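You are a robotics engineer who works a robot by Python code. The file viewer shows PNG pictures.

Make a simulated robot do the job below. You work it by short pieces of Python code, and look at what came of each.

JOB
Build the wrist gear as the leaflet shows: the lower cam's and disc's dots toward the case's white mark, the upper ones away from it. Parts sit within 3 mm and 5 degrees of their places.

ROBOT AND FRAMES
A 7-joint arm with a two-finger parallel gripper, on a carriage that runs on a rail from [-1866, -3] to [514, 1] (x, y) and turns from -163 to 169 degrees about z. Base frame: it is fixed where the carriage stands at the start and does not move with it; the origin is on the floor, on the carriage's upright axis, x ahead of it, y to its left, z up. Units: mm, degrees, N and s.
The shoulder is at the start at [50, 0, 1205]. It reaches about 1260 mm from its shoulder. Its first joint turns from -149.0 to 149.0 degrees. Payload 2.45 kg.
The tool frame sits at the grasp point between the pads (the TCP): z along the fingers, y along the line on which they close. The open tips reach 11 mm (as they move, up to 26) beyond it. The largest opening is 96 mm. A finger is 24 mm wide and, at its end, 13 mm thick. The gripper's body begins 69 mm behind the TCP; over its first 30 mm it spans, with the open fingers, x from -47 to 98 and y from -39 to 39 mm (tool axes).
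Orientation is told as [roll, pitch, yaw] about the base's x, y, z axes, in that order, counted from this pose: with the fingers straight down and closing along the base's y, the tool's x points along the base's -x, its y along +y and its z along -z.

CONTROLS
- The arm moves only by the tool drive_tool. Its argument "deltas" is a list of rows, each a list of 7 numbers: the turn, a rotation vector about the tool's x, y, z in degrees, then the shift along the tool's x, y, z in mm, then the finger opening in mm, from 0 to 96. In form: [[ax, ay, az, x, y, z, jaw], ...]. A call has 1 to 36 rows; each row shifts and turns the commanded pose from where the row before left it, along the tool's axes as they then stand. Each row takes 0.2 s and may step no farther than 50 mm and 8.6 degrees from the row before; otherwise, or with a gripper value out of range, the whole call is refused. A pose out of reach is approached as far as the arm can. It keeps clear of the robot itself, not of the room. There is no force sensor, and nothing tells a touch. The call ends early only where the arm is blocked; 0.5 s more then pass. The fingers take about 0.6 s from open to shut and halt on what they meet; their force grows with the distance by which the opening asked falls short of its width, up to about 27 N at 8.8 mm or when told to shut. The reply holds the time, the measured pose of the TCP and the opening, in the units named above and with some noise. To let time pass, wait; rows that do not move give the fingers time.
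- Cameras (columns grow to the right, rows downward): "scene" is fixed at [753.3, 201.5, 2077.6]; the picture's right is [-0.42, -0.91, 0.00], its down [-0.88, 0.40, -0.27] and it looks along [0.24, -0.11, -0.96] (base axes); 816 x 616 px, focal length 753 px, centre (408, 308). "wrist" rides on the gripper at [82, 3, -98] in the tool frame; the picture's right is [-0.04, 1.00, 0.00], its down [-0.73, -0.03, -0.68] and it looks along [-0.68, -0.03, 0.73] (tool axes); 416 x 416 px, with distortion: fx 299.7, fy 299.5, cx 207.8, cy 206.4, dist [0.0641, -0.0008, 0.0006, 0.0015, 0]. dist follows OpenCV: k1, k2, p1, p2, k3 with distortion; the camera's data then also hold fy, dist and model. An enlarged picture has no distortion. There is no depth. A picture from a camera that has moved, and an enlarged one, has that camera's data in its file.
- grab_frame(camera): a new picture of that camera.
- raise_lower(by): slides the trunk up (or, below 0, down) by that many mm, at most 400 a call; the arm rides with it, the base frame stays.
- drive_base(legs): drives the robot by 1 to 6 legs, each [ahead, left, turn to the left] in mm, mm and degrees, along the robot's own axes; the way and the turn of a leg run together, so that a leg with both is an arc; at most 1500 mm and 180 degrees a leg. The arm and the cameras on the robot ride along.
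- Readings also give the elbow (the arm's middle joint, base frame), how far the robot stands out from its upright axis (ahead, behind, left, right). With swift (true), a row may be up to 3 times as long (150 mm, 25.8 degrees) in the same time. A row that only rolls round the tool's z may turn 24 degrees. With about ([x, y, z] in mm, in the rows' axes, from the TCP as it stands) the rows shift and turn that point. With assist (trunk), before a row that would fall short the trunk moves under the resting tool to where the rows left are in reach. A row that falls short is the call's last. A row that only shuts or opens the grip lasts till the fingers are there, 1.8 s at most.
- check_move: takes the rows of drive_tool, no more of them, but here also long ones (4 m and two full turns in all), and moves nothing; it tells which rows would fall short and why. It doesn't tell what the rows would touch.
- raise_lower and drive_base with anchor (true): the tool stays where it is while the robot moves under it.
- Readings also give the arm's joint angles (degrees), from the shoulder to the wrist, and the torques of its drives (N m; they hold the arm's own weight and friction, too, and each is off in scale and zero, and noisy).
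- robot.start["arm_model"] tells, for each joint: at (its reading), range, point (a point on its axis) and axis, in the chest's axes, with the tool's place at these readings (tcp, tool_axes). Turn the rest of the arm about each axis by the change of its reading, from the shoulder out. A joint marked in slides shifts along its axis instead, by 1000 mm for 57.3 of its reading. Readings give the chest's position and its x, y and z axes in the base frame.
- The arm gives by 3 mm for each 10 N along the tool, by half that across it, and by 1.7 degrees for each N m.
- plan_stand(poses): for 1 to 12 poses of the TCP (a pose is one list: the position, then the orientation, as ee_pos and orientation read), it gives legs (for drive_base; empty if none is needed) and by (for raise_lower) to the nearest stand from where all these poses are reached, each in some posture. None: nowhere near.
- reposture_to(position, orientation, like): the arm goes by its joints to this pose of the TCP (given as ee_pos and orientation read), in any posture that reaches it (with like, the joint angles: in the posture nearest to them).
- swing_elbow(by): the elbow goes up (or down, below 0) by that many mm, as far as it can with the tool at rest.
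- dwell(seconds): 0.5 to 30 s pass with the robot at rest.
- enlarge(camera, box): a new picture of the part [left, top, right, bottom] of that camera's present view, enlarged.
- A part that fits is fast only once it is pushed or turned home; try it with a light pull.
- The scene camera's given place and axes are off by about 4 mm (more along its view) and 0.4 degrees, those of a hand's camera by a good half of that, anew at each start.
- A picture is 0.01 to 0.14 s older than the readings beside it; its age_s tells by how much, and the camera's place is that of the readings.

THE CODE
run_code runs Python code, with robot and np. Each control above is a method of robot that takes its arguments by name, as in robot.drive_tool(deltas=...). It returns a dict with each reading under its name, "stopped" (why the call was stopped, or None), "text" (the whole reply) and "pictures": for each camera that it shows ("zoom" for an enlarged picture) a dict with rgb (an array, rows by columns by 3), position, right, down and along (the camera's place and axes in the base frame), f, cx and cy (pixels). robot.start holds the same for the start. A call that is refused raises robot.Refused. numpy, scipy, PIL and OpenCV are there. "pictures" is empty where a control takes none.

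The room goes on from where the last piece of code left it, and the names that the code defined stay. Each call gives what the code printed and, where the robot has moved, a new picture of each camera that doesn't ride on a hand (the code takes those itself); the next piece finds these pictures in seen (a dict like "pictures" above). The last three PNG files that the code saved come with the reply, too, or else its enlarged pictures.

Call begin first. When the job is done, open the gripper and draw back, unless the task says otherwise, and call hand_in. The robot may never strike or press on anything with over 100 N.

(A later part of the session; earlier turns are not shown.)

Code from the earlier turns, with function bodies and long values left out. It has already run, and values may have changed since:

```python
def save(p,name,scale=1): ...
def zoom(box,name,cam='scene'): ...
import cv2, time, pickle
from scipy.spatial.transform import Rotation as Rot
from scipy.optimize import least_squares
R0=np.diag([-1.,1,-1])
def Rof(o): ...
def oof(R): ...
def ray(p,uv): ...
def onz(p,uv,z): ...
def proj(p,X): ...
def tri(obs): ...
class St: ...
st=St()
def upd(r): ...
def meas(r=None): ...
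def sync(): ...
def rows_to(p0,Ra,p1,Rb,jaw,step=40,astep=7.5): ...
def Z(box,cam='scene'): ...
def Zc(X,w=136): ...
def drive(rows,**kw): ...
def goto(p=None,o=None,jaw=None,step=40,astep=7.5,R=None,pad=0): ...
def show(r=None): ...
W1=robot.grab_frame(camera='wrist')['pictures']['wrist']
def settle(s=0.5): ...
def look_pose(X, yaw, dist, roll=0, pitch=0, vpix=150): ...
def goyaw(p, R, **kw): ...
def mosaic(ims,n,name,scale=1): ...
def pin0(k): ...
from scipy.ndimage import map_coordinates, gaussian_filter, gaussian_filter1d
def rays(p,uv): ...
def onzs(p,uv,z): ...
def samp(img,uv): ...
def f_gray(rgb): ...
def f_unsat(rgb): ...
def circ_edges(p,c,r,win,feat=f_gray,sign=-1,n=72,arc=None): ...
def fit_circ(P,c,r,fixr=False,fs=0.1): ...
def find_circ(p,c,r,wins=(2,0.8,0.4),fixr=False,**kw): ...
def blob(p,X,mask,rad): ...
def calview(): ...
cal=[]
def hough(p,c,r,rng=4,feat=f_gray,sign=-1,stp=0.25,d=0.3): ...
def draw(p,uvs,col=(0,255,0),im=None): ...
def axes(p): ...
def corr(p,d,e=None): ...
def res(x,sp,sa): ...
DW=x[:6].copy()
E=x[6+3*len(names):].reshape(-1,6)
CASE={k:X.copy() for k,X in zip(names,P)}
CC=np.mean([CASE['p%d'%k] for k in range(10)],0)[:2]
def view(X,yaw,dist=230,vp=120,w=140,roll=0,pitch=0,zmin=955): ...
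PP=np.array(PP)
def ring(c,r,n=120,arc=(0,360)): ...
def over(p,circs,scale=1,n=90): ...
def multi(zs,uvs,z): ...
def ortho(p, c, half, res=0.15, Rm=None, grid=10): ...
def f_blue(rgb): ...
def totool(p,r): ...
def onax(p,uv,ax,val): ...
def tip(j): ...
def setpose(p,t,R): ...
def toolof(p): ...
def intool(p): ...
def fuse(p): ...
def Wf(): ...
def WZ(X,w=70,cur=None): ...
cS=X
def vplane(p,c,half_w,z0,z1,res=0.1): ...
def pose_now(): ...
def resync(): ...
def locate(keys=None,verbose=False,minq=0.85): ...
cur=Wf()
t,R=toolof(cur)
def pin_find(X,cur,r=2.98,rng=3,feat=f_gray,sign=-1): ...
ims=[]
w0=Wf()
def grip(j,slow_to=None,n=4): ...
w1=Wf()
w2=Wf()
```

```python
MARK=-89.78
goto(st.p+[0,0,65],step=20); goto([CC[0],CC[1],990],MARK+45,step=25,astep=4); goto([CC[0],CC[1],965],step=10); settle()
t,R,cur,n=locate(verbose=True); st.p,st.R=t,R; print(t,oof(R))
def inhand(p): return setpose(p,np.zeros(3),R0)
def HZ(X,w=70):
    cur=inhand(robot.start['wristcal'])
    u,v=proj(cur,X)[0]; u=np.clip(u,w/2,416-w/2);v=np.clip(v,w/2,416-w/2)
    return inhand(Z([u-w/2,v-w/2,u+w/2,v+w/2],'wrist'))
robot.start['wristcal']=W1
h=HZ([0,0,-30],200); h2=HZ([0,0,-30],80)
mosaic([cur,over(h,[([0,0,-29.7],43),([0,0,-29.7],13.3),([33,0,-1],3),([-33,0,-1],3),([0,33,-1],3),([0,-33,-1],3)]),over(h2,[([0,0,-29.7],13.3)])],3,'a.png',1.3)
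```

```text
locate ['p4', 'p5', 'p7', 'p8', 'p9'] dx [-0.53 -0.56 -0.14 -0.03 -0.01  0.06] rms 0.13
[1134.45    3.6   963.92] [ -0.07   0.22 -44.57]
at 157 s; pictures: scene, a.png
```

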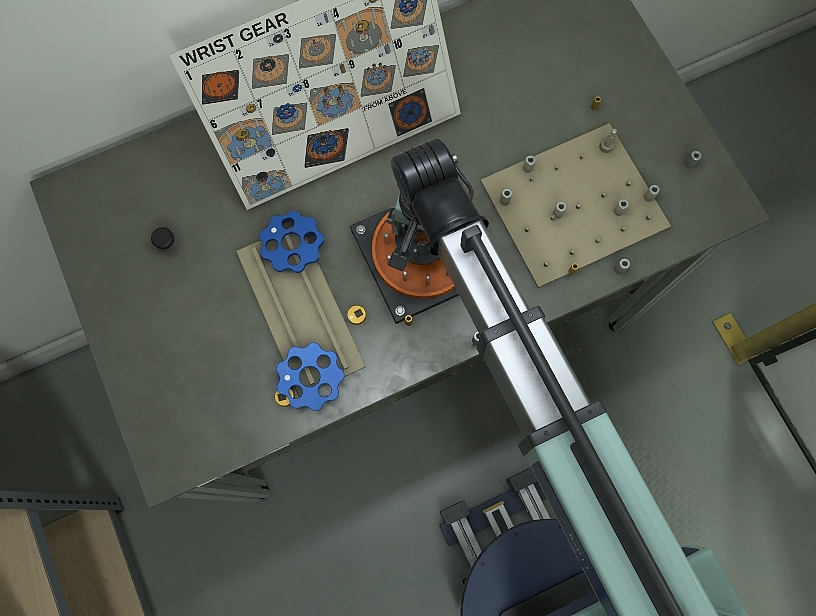

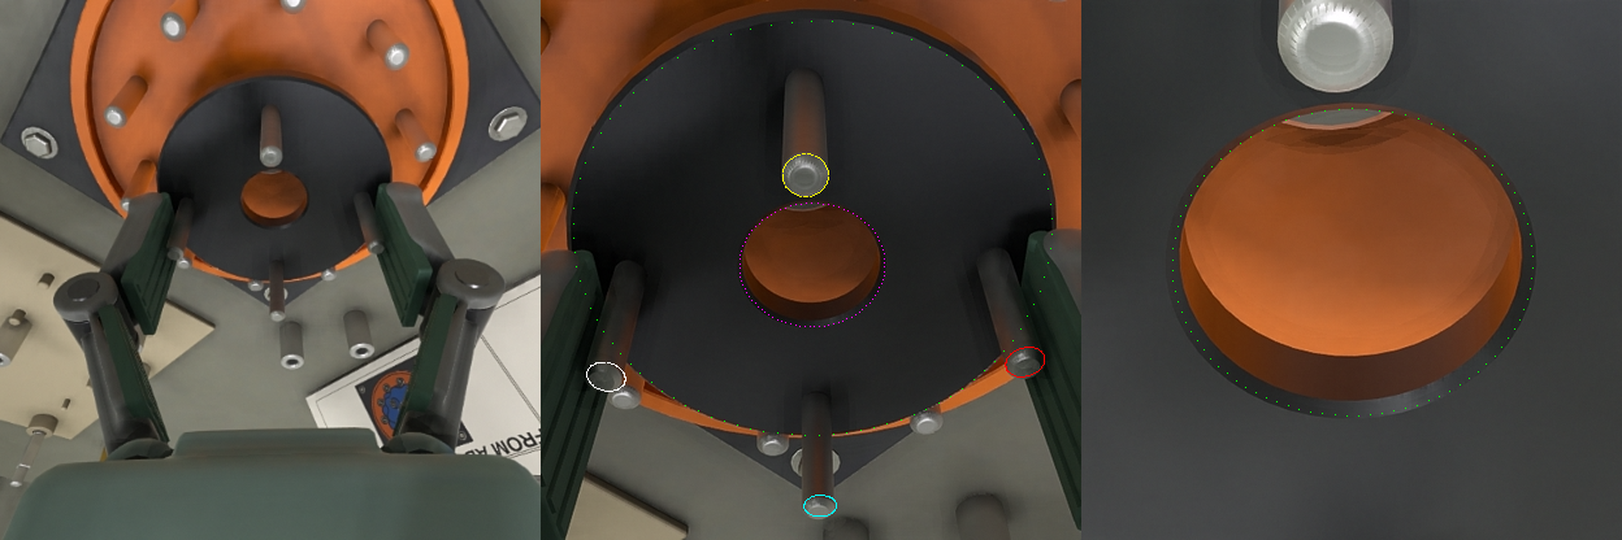

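```python
ob=[]
for i,v in enumerate(cal):
    if 'dot' not in v['z']: continue
    p=corr(v['z']['dot'],DW,E[i]); c=hough(p,[1133.7,-72.5,886],3.9,feat=f_unsat); o=find_circ(p,c,3.9,wins=(.7,.4),feat=f_unsat)
    if o[2]>0.8: ob.append((p,proj(p,o[0])[0])); print(i,o[:3])
print(tri(ob))
def servo(p,yaw=None,R=None,step=5,tol=0.35,it=3,keys=None):
    R=Rof([0,0,yaw]) if R is None else R
    for i in range(it):
        goto(p,R=R,step=step); settle(); t,Rm,cur,n=locate(keys)
        e=t-np.array(p); ea=Rot.from_matrix(Rm@R.T).as_rotvec(degrees=True); print('  err',e,ea,n)
        if n>=3: st.p,st.R=t,Rm
        if np.abs(e[:2]).max()<tol and np.abs(ea).max()<0.25 or n<3: break
    return cur
cur=servo([CC[0]+0.1,CC[1]-0.1,930],MARK+45)
h=WZ([CC[0],CC[1],895],80,cur); mosaic([cur,h],2,'a.png',1.4)
```

```text
1 (array([1134.89,  -72.06,  886.  ]), np.float64(3.9127463047200823), 1.0)
4 (array([1132.54,  -72.45,  886.  ]), np.float64(3.918997862190602), 1.0)
5 (array([1130.87,  -72.38,  886.  ]), np.float64(3.933059231092658), 1.0)
6 (array([1133.15,  -72.68,  886.  ]), np.float64(3.9199313464721044), 1.0)
7 (array([1132.38,  -73.38,  886.  ]), np.float64(3.9336694754496007), 1.0)
8 (array([1132.37,  -71.72,  886.  ]), np.float64(3.9323507399724695), 1.0)
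12 (array([1134.79,  -73.13,  886.  ]), np.float64(3.9174874347171995), 1.0)
(array([1133.68,  -73.46,  883.67]), [0.06303885982414197, 0.011220770817568811, 0.0515551289441993, 0.05533599882982781, 0.013183440396339905, 0.028569136980034, 0.04153154752879489])
  err [ 0.02 -0.79  1.03] [-0.08 -0.19 -0.3 ] 5
  err [-0.2   0.49 -0.24] [0.14 0.28 0.21] 6
  err [-0.44 -0.39  0.15] [-0.08 -0.17  0.21] 6
at 162 s; pictures: scene, a.png
```

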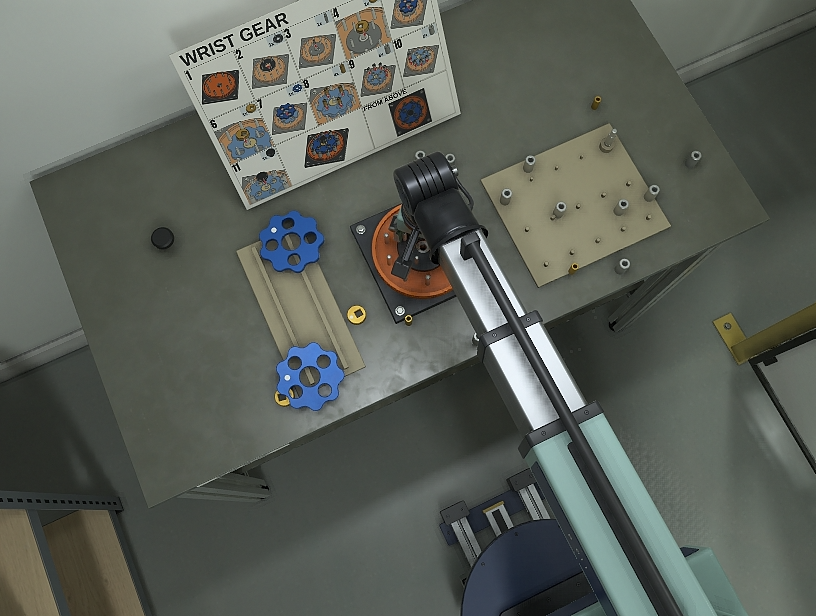

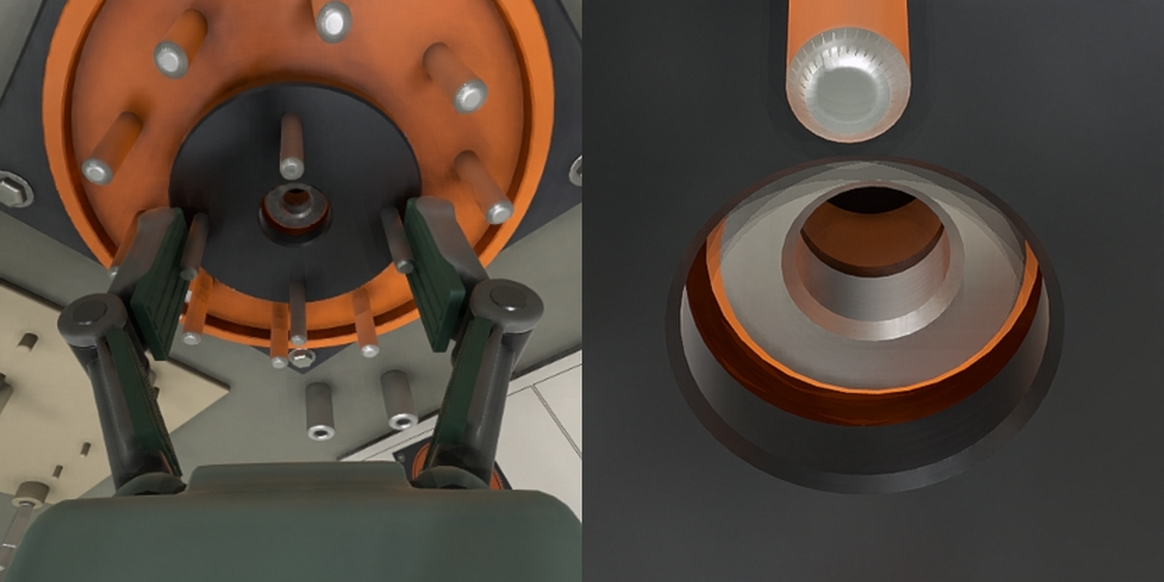

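```python
print(st.last['joint torques'])
goto([CC[0]+0.1,CC[1]-0.1,919.3],step=2); settle(); print(st.last['joint torques'])
t,R,cur,n=locate(verbose=True); print(t,oof(R))
h=WZ([CC[0],CC[1],891],80,cur); mosaic([cur,over(h,[([*CC,889.5],13.6),([*CC,891.46],11)])],2,'a.png',1.4)
```

```text
[2.35, 23.39, -6.34, 0.88, 0.44, -0.59, 0.28]
[2.42, 22.13, -6.69, 0.72, 0.43, -0.51, 0.31]
locate ['p4', 'p5', 'p6', 'p7', 'p8'] dx [ 0.06 -0.54  0.02  0.03 -0.03 -0.03] rms 0.15
[1133.41    1.73  920.12] [ -0.07  -0.22 -44.56]
at 164 s; pictures: scene, a.png
```

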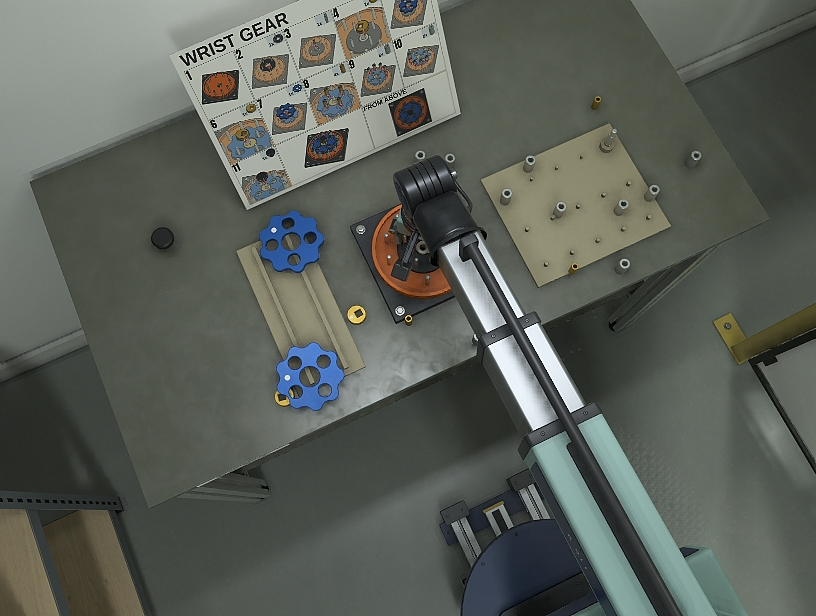

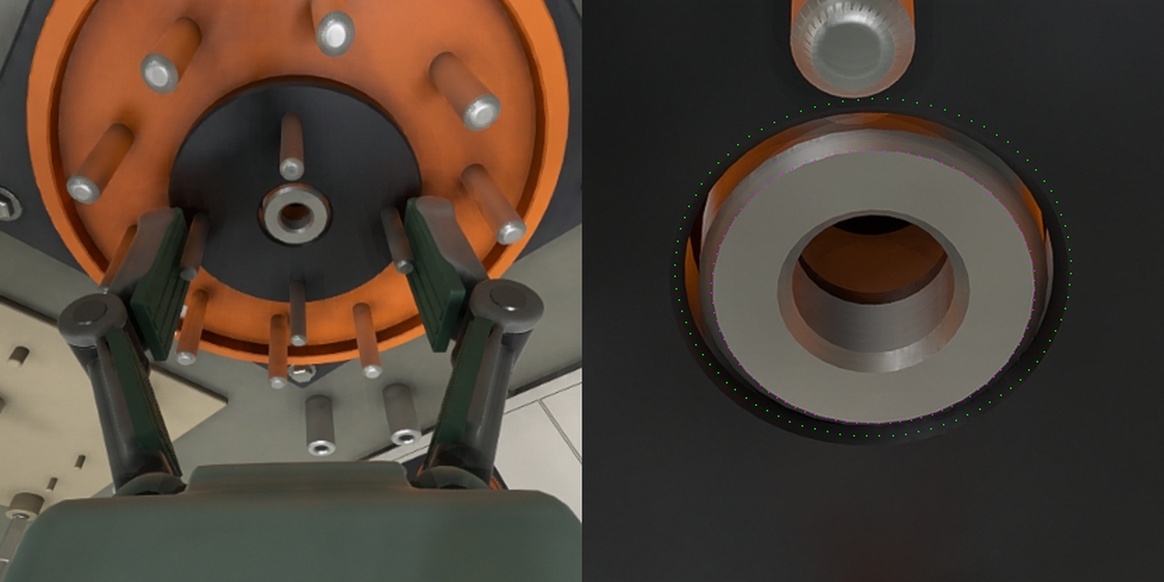

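```python
def release(j,j0=None,n=3):
    j0=st.last['opening']-2 if j0 is None else j0
    drive([[0,0,0,0,0,0,float(a)] for a in np.linspace(j0,j,n+1)]+[[0,0,0,0,0,0,float(j)]]*2); st.jaw=j; settle()
release(79); goto(st.p+[0,0,45],step=10); goto(jaw=90); settle()
t,R,cur,n=locate(verbose=True); st.p,st.R=t,R
def ppin(k,z=918.5): a=np.radians(MARK+45+90*k); return np.array([CC[0]+33*np.cos(a),CC[1]+33*np.sin(a),z])
OP1=[WZ(ppin(k),70,cur) for k in range(4)]
goto([CC[0],CC[1],970],45); settle(); t,R,cur2,n=locate(verbose=True); st.p,st.R=t,R
OP2=[WZ(ppin(k),70,cur2) for k in range(4)]
mosaic([over(p,[(ppin(k),3)]) for k,p in enumerate(OP1)]+[over(p,[(ppin(k),3)]) for k,p in enumerate(OP2)],4,'a.png'); mosaic([cur,cur2],2,'b.png',1.3)
```

```text
locate ['p2', 'p3', 'p4', 'p5', 'p7', 'p8', 'dot'] dx [-0.37  0.32  0.46  0.   -0.04 -0.01] rms 0.12
locate ['p0', 'p1', 'p2', 'p3', 'p6', 'p7', 'p8'] dx [-0.47 -0.62 -0.67  0.05  0.03 -0.01] rms 0.11
at 172 s; pictures: scene, a.png, b.png
```

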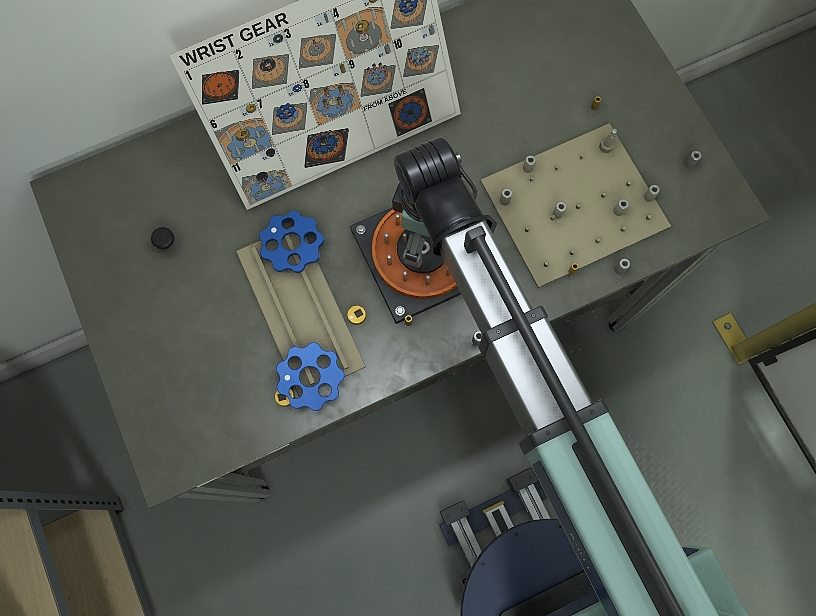

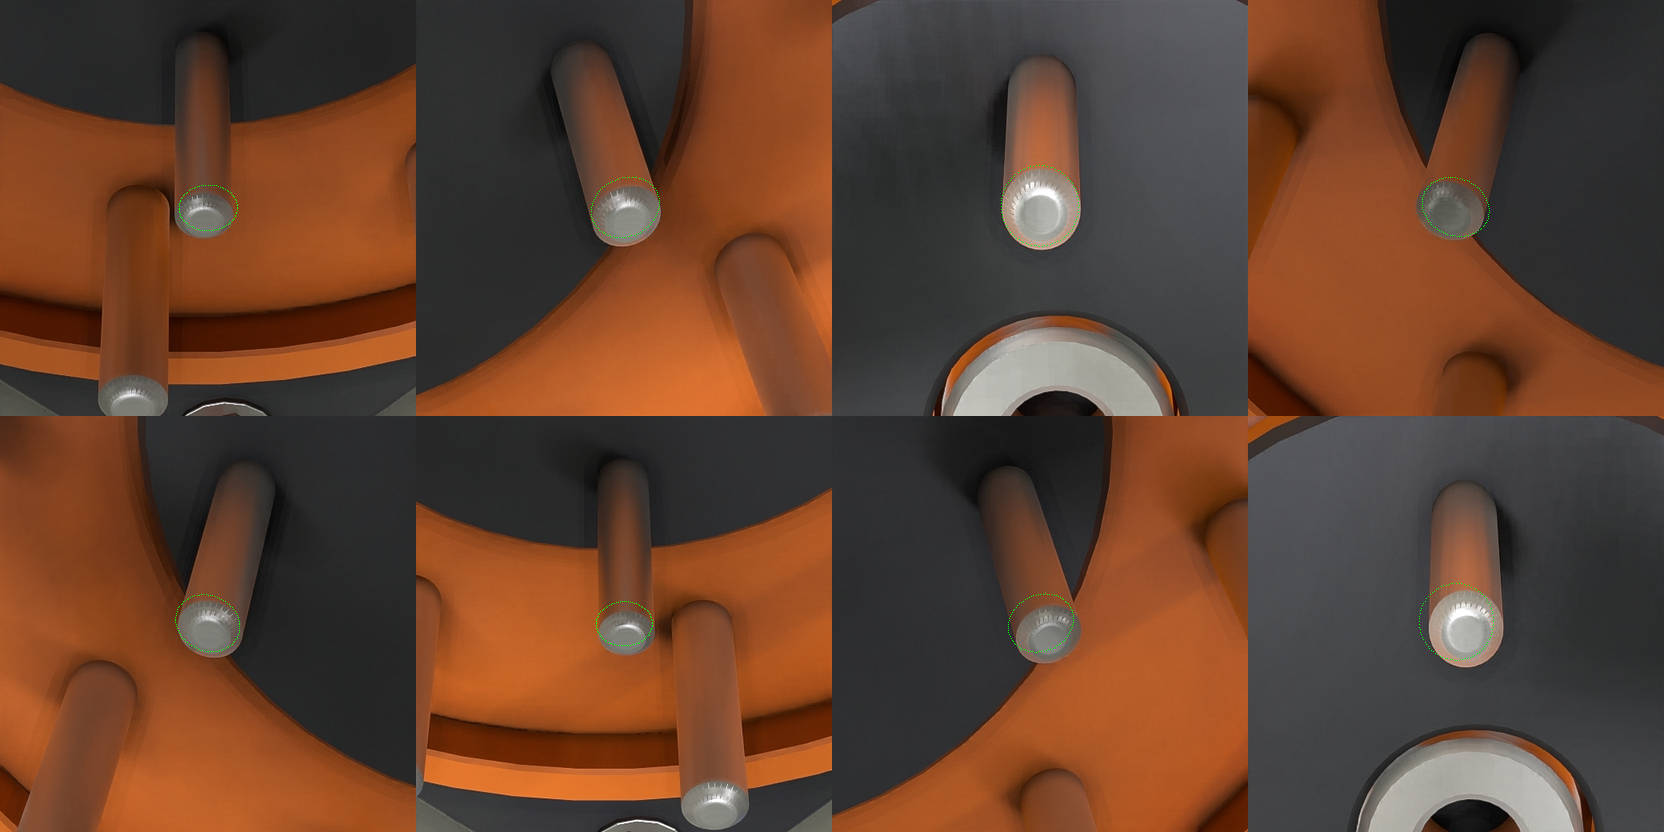

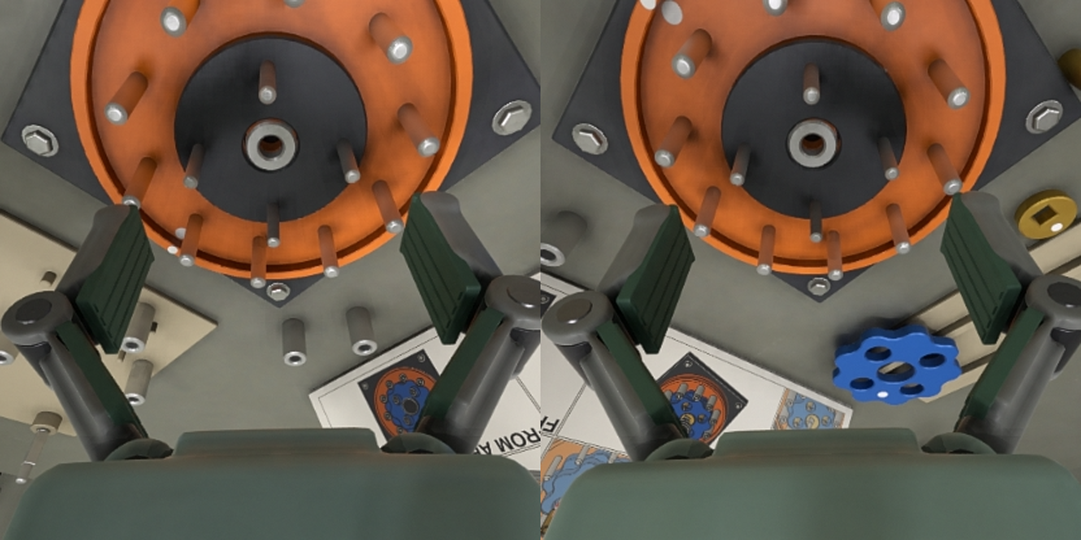

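```python
def pins_tri(pairs,X0,r=2.98):
    ob=[]
    for p in pairs:
        c=hough(p,X0,r,rng=2,feat=f_unsat); o=find_circ(p,c,r,wins=(0.5,0.3),feat=f_unsat,fixr=True); ob.append((p,proj(p,o[0])[0]))
    return tri(ob)
OPP=[]
for k in range(4):
    X,e=pins_tri([OP1[k],OP2[k]],ppin(k,919)); OPP.append(X); print(X,np.round(e,2))
OPP=np.array(OPP); c=OPP.mean(0); print(c-[*CC,0],(np.degrees(np.arctan2(*(OPP-c).T[1::-1]))-MARK)%90)
```

```text
[1156.17  -21.31  920.35] [0.02 0.02]
[1156.39   25.32  920.34] [0.02 0.02]
[1110.31   25.95  919.7 ] [0.35 0.35]
[1110.04  -21.57  919.67] [0.3 0.3]
[ -0.19   0.22 920.01] [44.2  44.85 43.63 45.36]
at 172 s; pictures: none, as the robot has not moved
```

```python
p,R=look_pose([CC[0]-25,CC[1],890],0,200,0,-18,150); print(p); assert p[2]>940
goto(p+[0,0,15],R=R); goto(p); settle(); t,R,cur,n=locate(verbose=True); st.p,st.R=t,R
h=WZ([CC[0]-44,CC[1],887],60,cur); h2=WZ([CC[0],CC[1],891],60,cur)
c=np.array([CC[0]-0.19,CC[1]+0.22])
mosaic([cur,over(h,[([*c,883.5],44),([*c,891.5],43)],n=400),over(h2,[([*c,891.5],13.6),([*CC,891.46],11)])],3,'a.png',1.4)
```

```text
[1062.64    3.69  949.6 ]
locate [] dx [0. 0. 0. 0. 0. 0.] rms None
at 176 s; pictures: scene, a.png
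```

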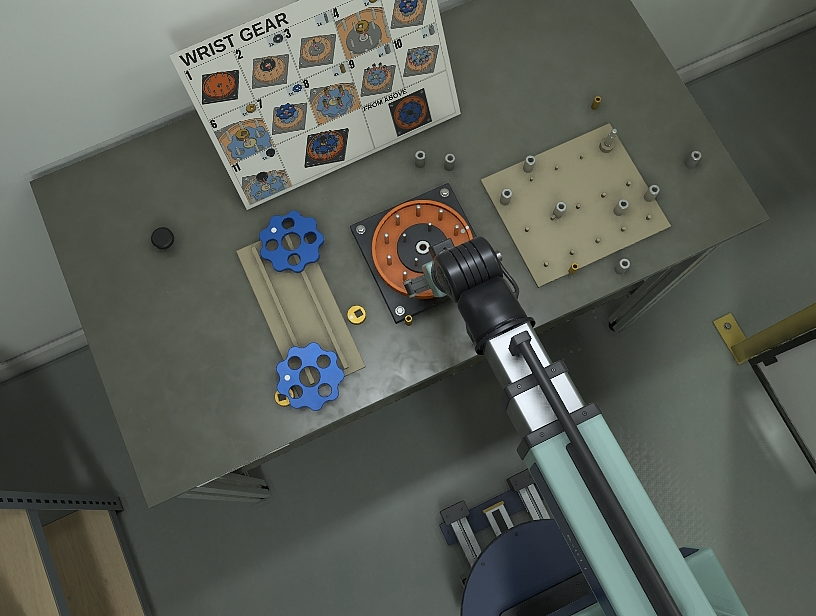

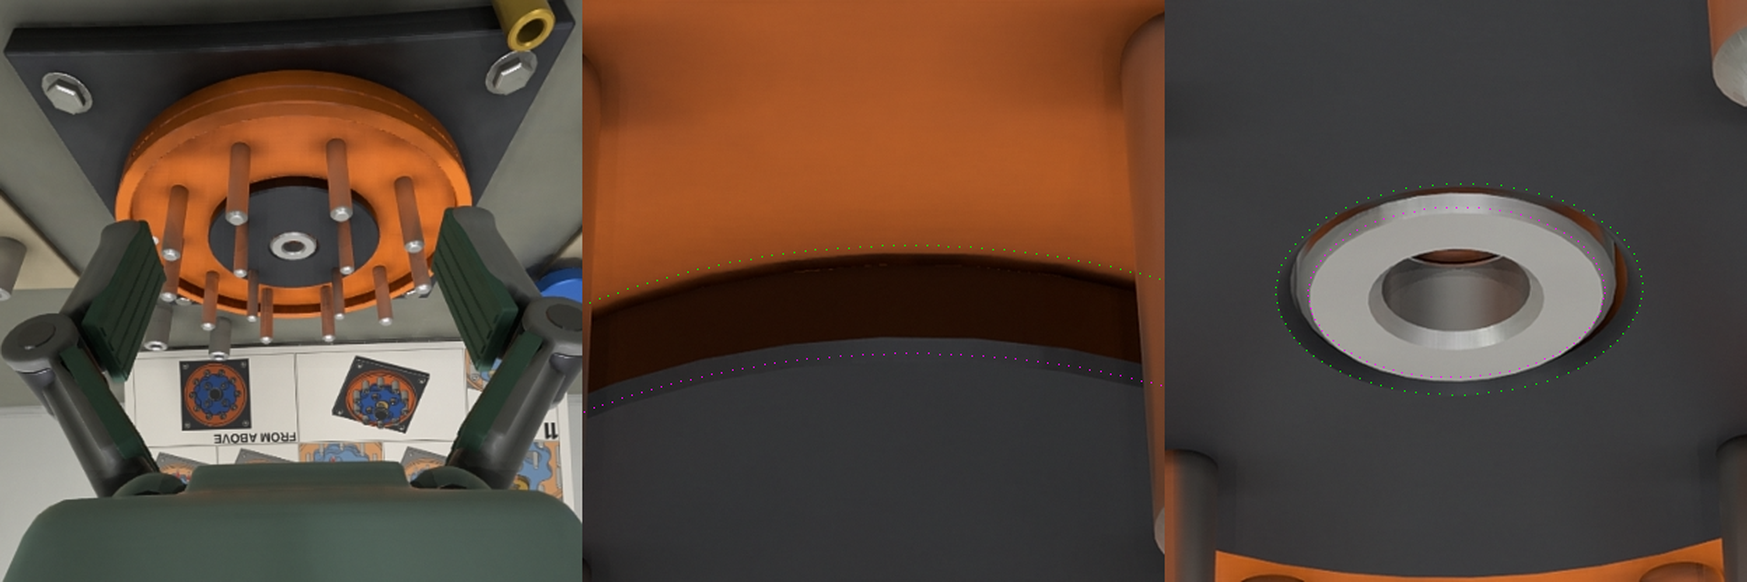

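```python
goto(st.p+[0,0,60],0); goto([cS[0],cS[1],1000],0,jaw=40); goto([cS[0],cS[1],965],step=15); cur=resync(); print(st.p,oof(st.R))
h=WZ(cS-[0,0,15],60,cur)
mosaic([cur,h,cv2.resize(ortho(h,[cS[0],cS[1],911.5],12,0.05,grid=5),(416,416)),cv2.resize(ortho(h,cS,12,0.05,grid=5),(416,416))],4,'a.png')
```

```text
[1173.43 -378.05  965.27] [-0.07  0.21 -0.01]
at 181 s; pictures: scene, a.png
```

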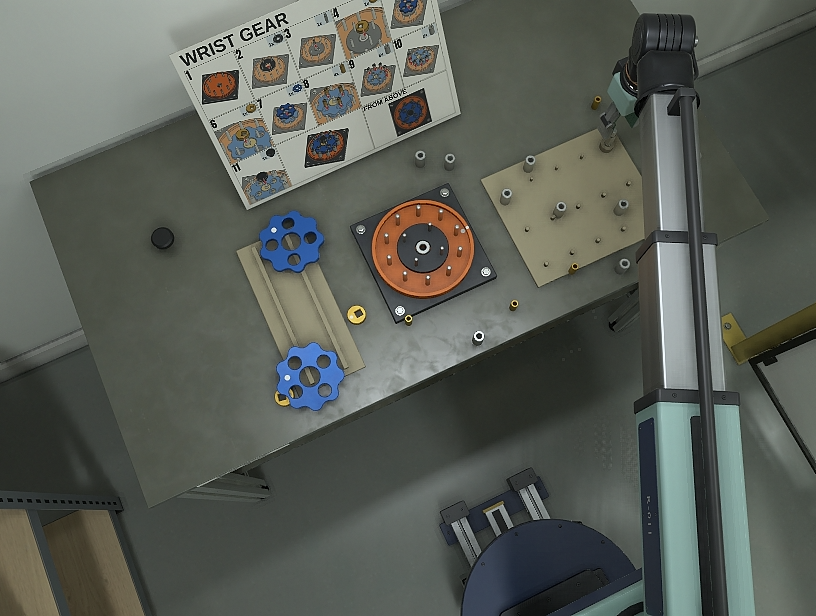

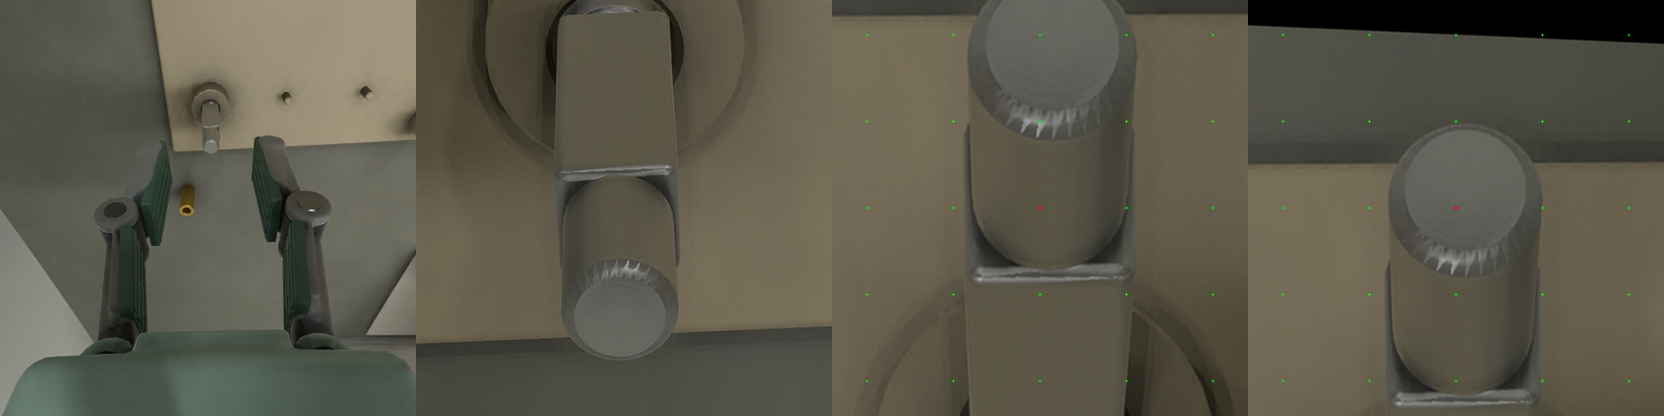

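```python
goto([1175.1,-378.0,950],-1.3,jaw=26,step=10); goto([1175.1,-378.0,922],step=6); settle(); w0=Wf()
print(grip(0,8)); w1=Wf(); show()
goto(st.p+[0,0,25],step=4); goto(st.p+[0,0,45],step=15); settle(); show(); w2=Wf()
h=HZ([0,0,-25],160)
mosaic([w0,w1,w2,h],4,'a.png')
```

```text
9.8
t 186.4 pos [1174.0, -377.9, 922.6] ori [0.5, 0.0, -1.6] open 9.8 | cmd [1175.1 -378.   922. ] [ 0.   0.  -1.3]
t 189.9 pos [1174.5, -377.4, 990.9] ori [0.5, 0.0, -1.6] open 9.8 | cmd [1175.1 -378.   992. ] [ 0.   0.  -1.3]
at 190 s; pictures: scene, a.png
```

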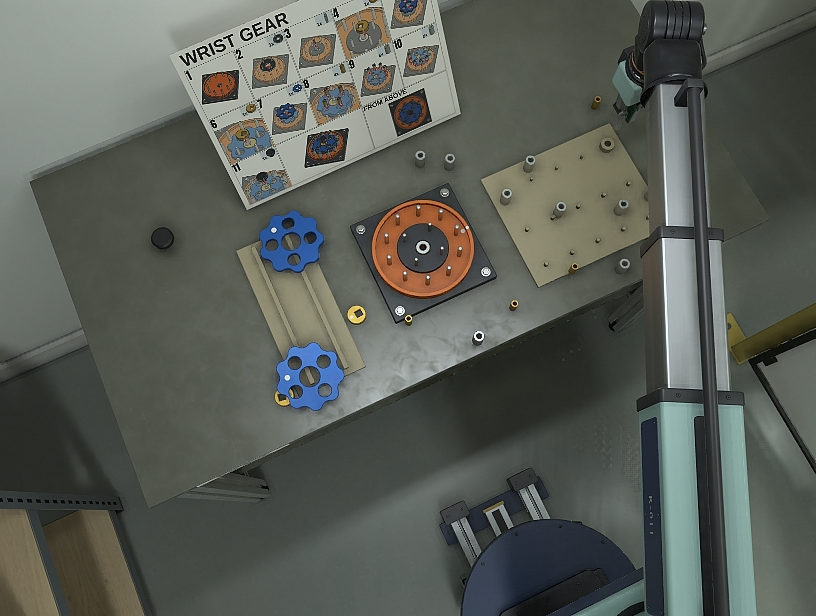

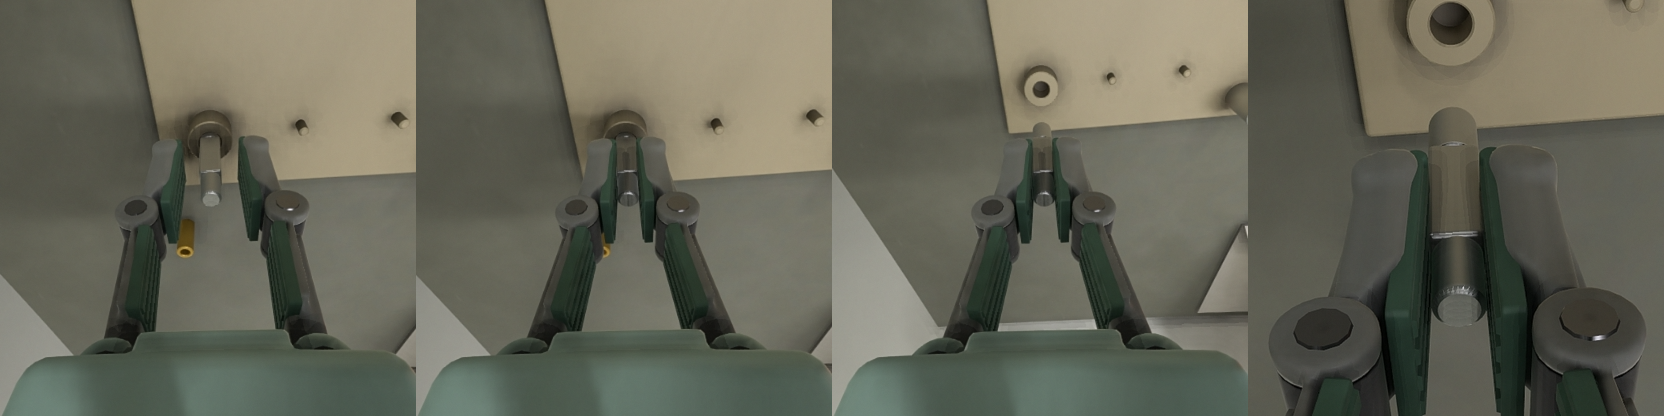

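```python
goto([CC[0],CC[1],992],MARK+90,step=30); goto([CC[0],CC[1],960],step=8); settle()
t,R,cur,n=locate(verbose=True); st.p,st.R=t,R; print(t,oof(R))
h=HZ([0,0,3],60); h2=HZ([0,0,-45],60)
def sq(c,a,yaw=0,n=12):
    s=np.linspace(-a,a,n); P=np.concatenate([np.stack([s,0*s+k*a],1) for k in(-1,1)]+[np.stack([0*s+k*a,s],1) for k in(-1,1)])
    P=np.c_[P,0*P[:,0]]@Rot.from_euler('z',yaw,degrees=True).as_matrix().T; return P+np.array(c)
mosaic([cur,over(h,[([0,0,3.3],3.5),([0,0,2.3],4.5),sq([0,0,-10.5],5)]),over(h2,[sq([0,0,-40.5],5),([0,0,-56],5),([0,0,-57],4)])],3,'a.png',1.4)
```

```text
locate ['p0', 'p4', 'p5', 'p6', 'p8', 'p9', 'dot'] dx [ 0.19 -0.93  0.07 -0.02  0.03  0.02] rms 0.1
[1132.68    2.15  959.72] [ 0.27 -0.28 -0.01]
at 195 s; pictures: scene, a.png
```

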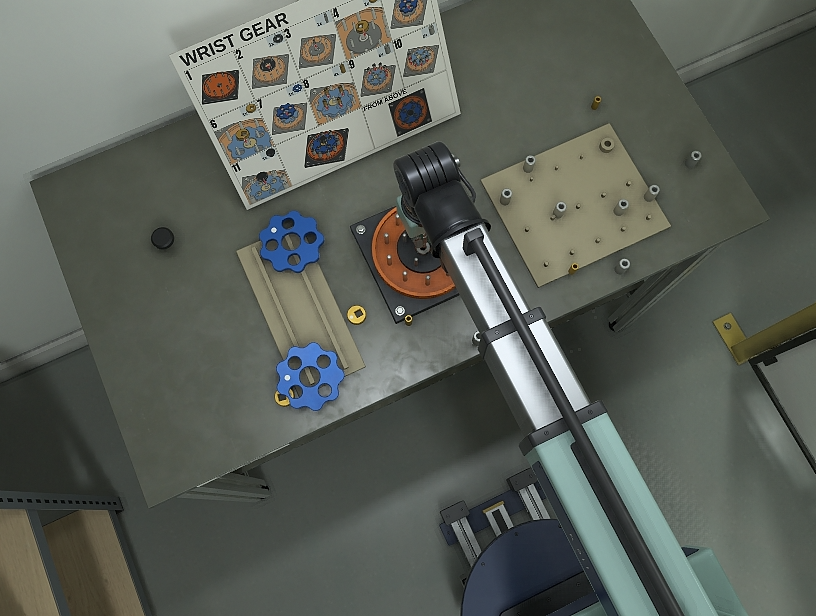

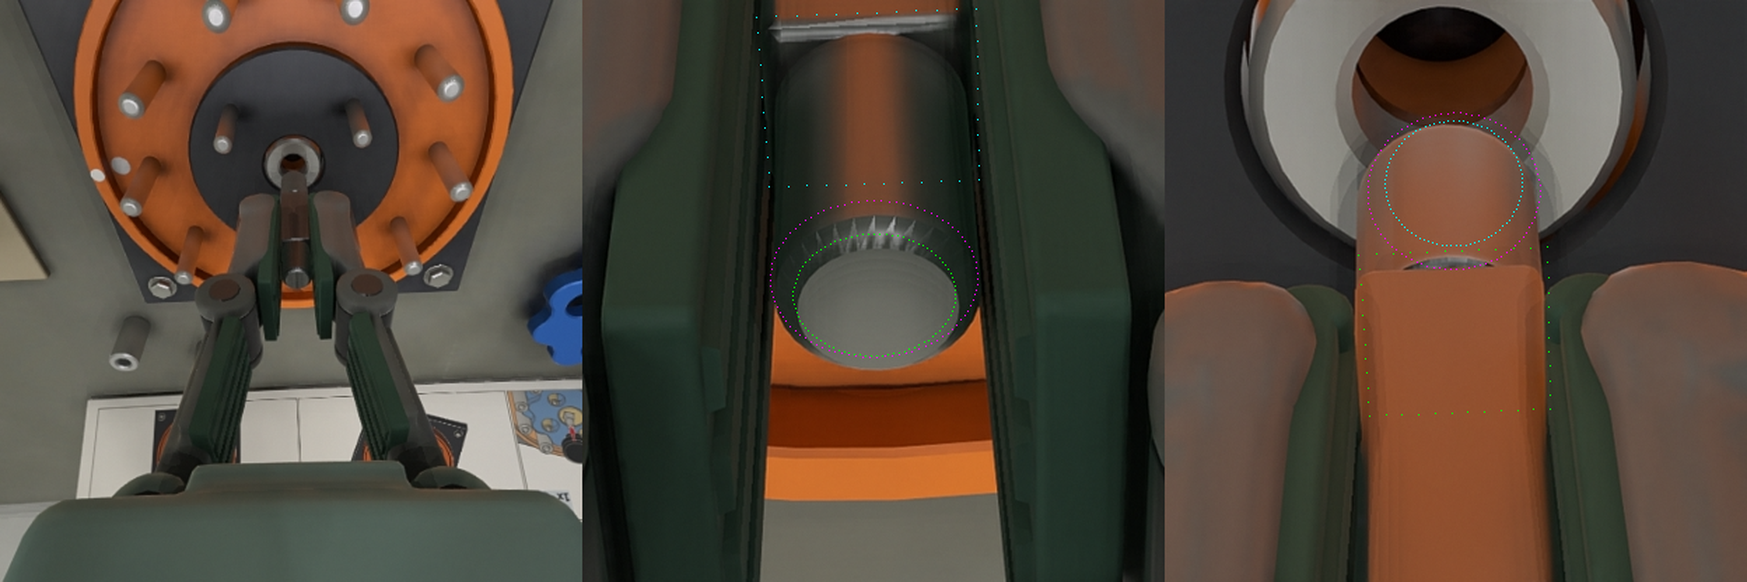

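```python
tg=np.array([CC[0]-0.9,CC[1]+0.3])
cur=servo([*tg,951],MARK+90); a=WZ([*CC,893],60,cur); print(st.last['joint torques'])
goto([*tg,941],step=2); settle(); print(st.last['joint torques']); t,R,cur,n=locate(); print(t-st.p,oof(R)); b=WZ([*CC,893],60,cur); h=HZ([0,0,3],60)
mosaic([a,b,over(h,[([0.85,0,3.3],3.5),([0.85,0,2.3],4.5)])],3,'a.png',1.2)
```

```text
err [0.17 0.11 0.02] [-0.3   0.02  0.28] 7
  err [ 0.26 -0.14  0.57] [ 0.21  0.22 -0.17] 7
[2.36, 21.28, -4.35, 1.37, 0.46, -0.61, 0.31]
[2.62, 21.51, -5.52, 1.27, 0.43, -0.62, 0.28]
[ 0.33 -0.16 -0.45] [0.23 0.2  0.06]
at 199 s; pictures: scene, a.png
```

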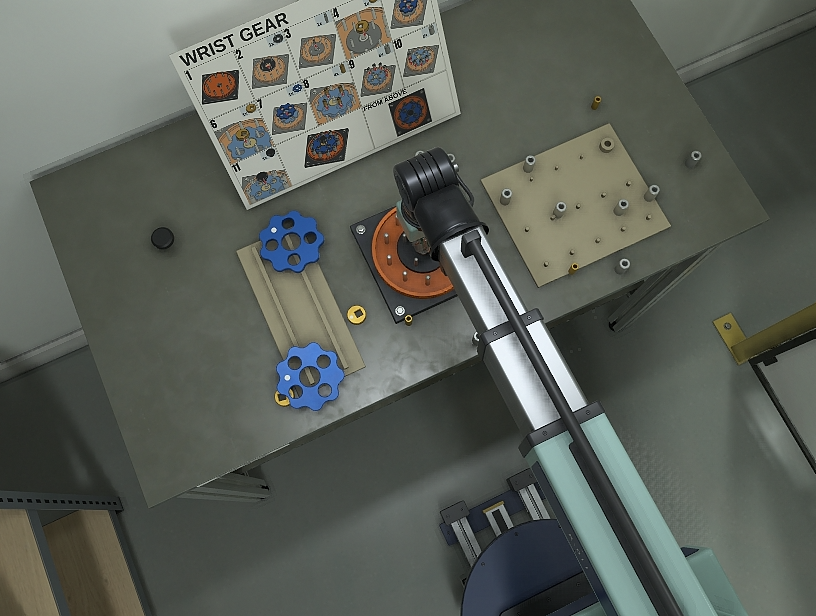

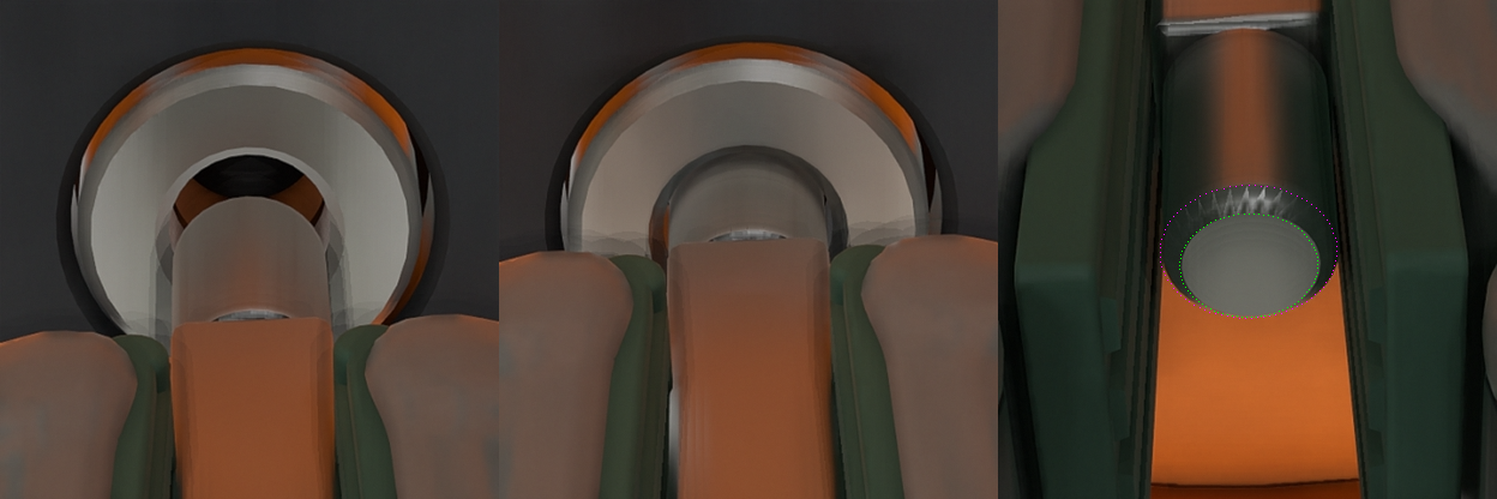

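```python
ims=[]
for z in (935,932.5,931):
    goto([*tg,z],step=2); settle(); t,R,cur,n=locate(); print(z,t-st.p,oof(R),st.last['joint torques'][:2]); ims.append(WZ([*CC,893],60,cur))
h=HZ([0,0,3],60)
mosaic(ims+[over(h,[([0.85,0,3.3],3.5),([0.85,0,2.3],4.5)])],4,'a.png')
```

```text
935 [ 0.13 -0.    0.07] [0.22 0.14 0.05] [2.44, 21.19]
932.5 [ 0.15 -0.02  0.26] [0.23 0.16 0.05] [2.36, 21.11]
931 [ 0.04 -0.04  0.81] [0.24 0.07 0.06] [2.15, 19.15]
at 203 s; pictures: scene, a.png
```

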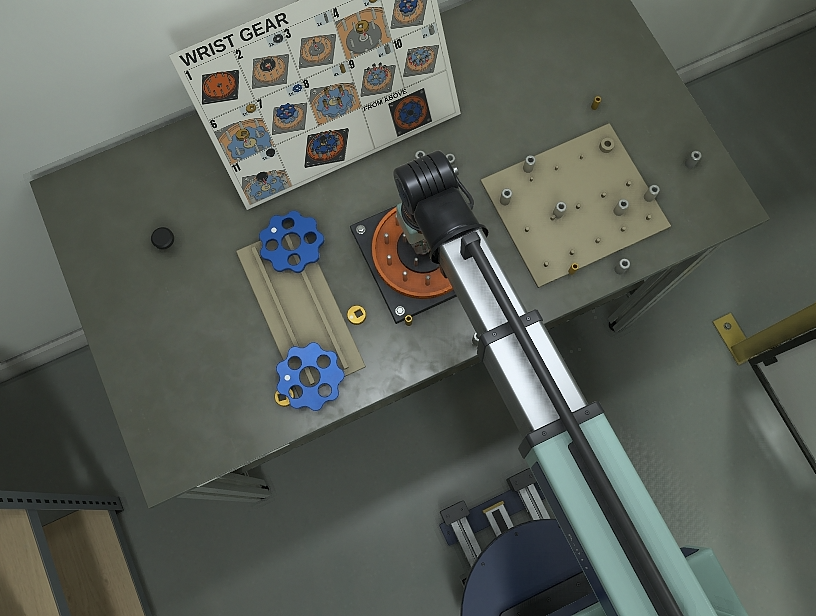

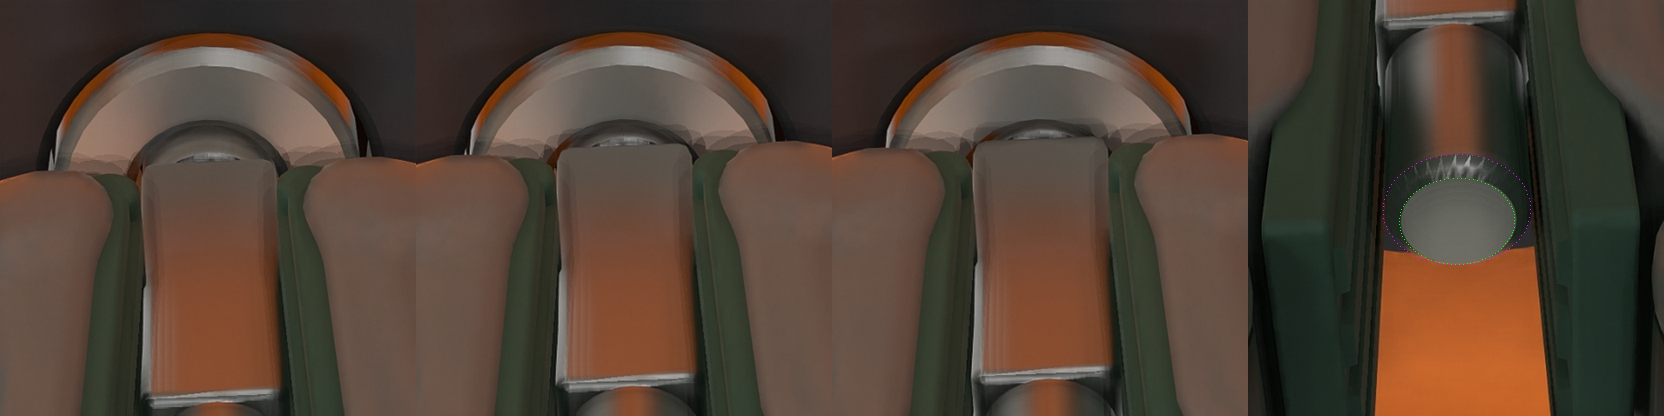

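```python
goto([*tg,931.8]); release(22,6); goto([*tg,975],step=8); goto(jaw=60); settle()
t,R,cur,n=locate(verbose=True); st.p,st.R=t,R
s1=WZ([*CC,925],60,cur)
goto([*CC,975],MARK); settle(); t,R,cur,n=locate(verbose=True); st.p,st.R=t,R
s2=WZ([*CC,925],60,cur)
def shaft_top(ps,z=935):
    ob=[]
    for p in ps:
        c=hough(p,[*CC,z],3.5,rng=2,sign=0); o=find_circ(p,c,3.5,wins=(.4,.3),sign=0); print(o[:3]); ob.append((p,proj(p,o[0])[0]))
    return tri(ob)
print(shaft_top([s1,s2]))
mosaic([s1,s2]+[cv2.resize(ortho(h,[*CC,921.3],12,0.05,grid=5),(416,416)) for h in (s1,s2)],4,'a.png')
```

```text
locate ['p0', 'p2', 'p3', 'p5', 'p6', 'p9', 'dot'] dx [-0.74 -0.02  0.24  0.04 -0.01 -0.08] rms 0.13
locate ['p3', 'p4', 'p6', 'p7'] dx [-0.33 -0.19 -0.04 -0.01  0.01 -0.05] rms 0.06
(array([1133.49,    1.98,  935.  ]), np.float64(3.621920031913905), 0.9305555555555556)
(array([1133. ,    1.2,  935. ]), np.float64(3.422403183898792), 0.9861111111111112)
(array([1132.95,    1.92,  936.02]), [0.10166251850450823, 0.1016625185046789])
at 212 s; pictures: scene, a.png
```

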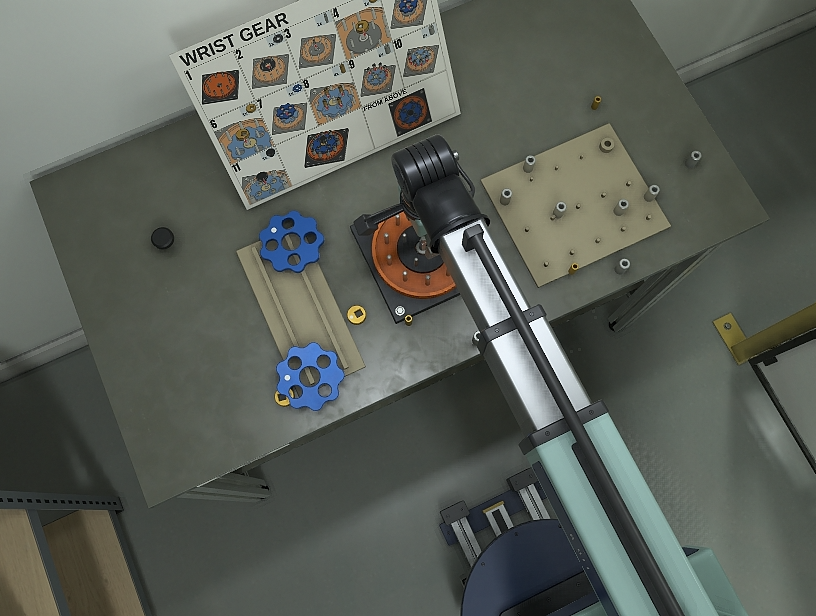

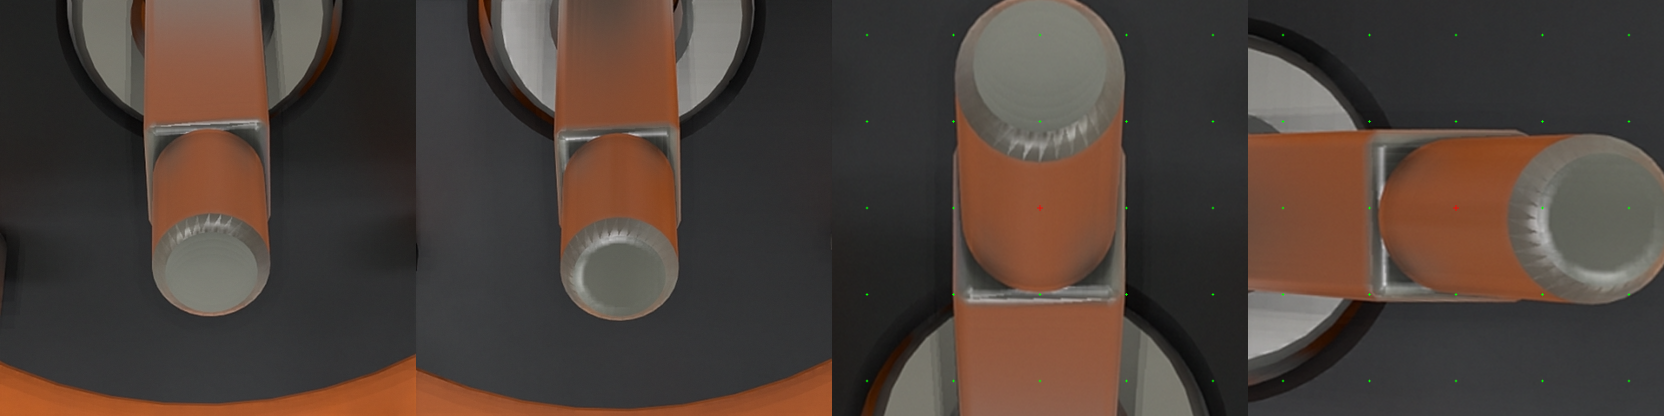

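```python
def m_circ(c,r,n=60,arc=(0,360)):
    a=np.radians(np.linspace(*arc,n,endpoint=False)); N=np.stack([np.cos(a),np.sin(a),0*a],1); return np.array(c)+r*N,N
def m_line(a,b,n=10):
    a,b=np.array(a,float),np.array(b,float); s=np.linspace(0.12,0.88,n)[:,None]; d=(b-a)/np.linalg.norm(b-a); return a+s*(b-a),np.tile([d[1],-d[0],0],(n,1))
def m_sq(c,h,n=10):
    c=np.array(c,float); K=[c+[h,h,0],c+[-h,h,0],c+[-h,-h,0],c+[h,-h,0]]; return m_cat([m_line(K[i],K[(i+1)%4],n) for i in range(4)])
def m_cat(l): return np.vstack([a for a,b in l]),np.vstack([b for a,b in l])
def Rz(a): return Rot.from_euler('z',a,degrees=True).as_matrix()
def fit_edges(pics,model,t0,Rm0,sig_t=(3,3,1),sig_r=(1,1,5),wins=(1.0,0.6,0.4,0.3),gmin=0.25,verbose=True,start=None):
    M,N=model; T=np.stack([-N[:,1],N[:,0],0*N[:,0]],1); t0=np.array(t0,float); x=np.zeros(6) if start is None else np.array(start,float)
    imgs=[gaussian_filter(p['rgb'].astype(float),(0.7,0.7,0)) for p in pics]
    P=lambda x:(t0+x[:3],Rot.from_rotvec(x[3:],degrees=True).as_matrix()@Rm0)
    for w in wins:
        t,R=P(x); s=np.arange(-w,w+1e-6,0.04); ob=[]
        for p,img in zip(pics,imgs):
            X=(M[:,None]+N[:,None]*s[None,:,None])@R.T+t; uv=proj(p,X.reshape(-1,3)).reshape(len(M),len(s),2)
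            g=np.linalg.norm(gaussian_filter1d(samp(img,uv),1.5,axis=1,order=1,mode='nearest'),axis=2); g=np.nan_to_num(g,nan=-1)
            j=g.argmax(1); ok=(g.min(1)>=0)&(j>1)&(j<len(s)-2)&(g.max(1)>gmin)
            u0=proj(p,M@R.T+t); tg_=proj(p,(M+T*0.1)@R.T+t)-u0; nn=np.stack([tg_[:,1],-tg_[:,0]],1); nn/=np.linalg.norm(nn,axis=1,keepdims=True)
            sc=p['f']/((M@R.T+t-p['position'])@p['along'])
            ob.append((p,ok,uv[np.arange(len(M)),j],nn/sc[:,None]))
        def f(x):
            t,R=P(x); W_=M@R.T+t
            return np.concatenate([(((proj(p,W_)-uv)*nn).sum(1))[ok]/0.07 for p,ok,uv,nn in ob]+[x[:3]/sig_t,x[3:]/sig_r])
        def loss(z):
            r=np.stack([np.log1p(z),1/(1+z),-1/(1+z)**2]); r[:,-6:]=np.stack([z[-6:],np.ones(6),np.zeros(6)]); return r
        x=least_squares(f,x,loss='soft_l1').x; sol=least_squares(f,x,loss=loss); x=sol.x
    t,R=P(x); e=sol.fun[:-6]*0.07; q=np.sum(np.abs(e)<0.1)/len(M)
    if verbose: print('fit',t,Rot.from_matrix(R).as_euler('xyz',degrees=True),'inliers/pt %.2f med %.3f'%(q,np.median(np.abs(e))))
    return t,R,q
def mover(p,model,t,R,scale=1): return over(p,[model[0]@R.T+t],scale)
# cam frame: origin at the centre of the top face, x toward the dot
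CAM=m_cat([m_circ([0,0,0],14.89),m_sq([-4,0,0],6.25),m_circ([9.4,0,0.1],2.9,24)])
goto([*CC,990]); goto([1100,80,990],0); goto([1079.8,150,960],94.9,jaw=48); goto([1079.8,150,915],step=12); cur=resync(); print(st.p)
h=WZ([1079.8,150,870.4],70,cur)
c=hough(h,[1079.8,150,870.4],14.89,rng=2.5,sign=0)
t,R,q=fit_edges([h],CAM,c,Rz(94.9),sig_t=(3,3,0.01),sig_r=(.01,.01,5))
mosaic([cur,mover(h,CAM,t,R)],2,'a.png',1.5)
```

```text
[1079.86  150.01  915.08]
fit [1079.54  149.57  870.4 ] [ 0.   -0.   94.76] inliers/pt 0.57 med 0.056
at 220 s; pictures: scene, a.png
```

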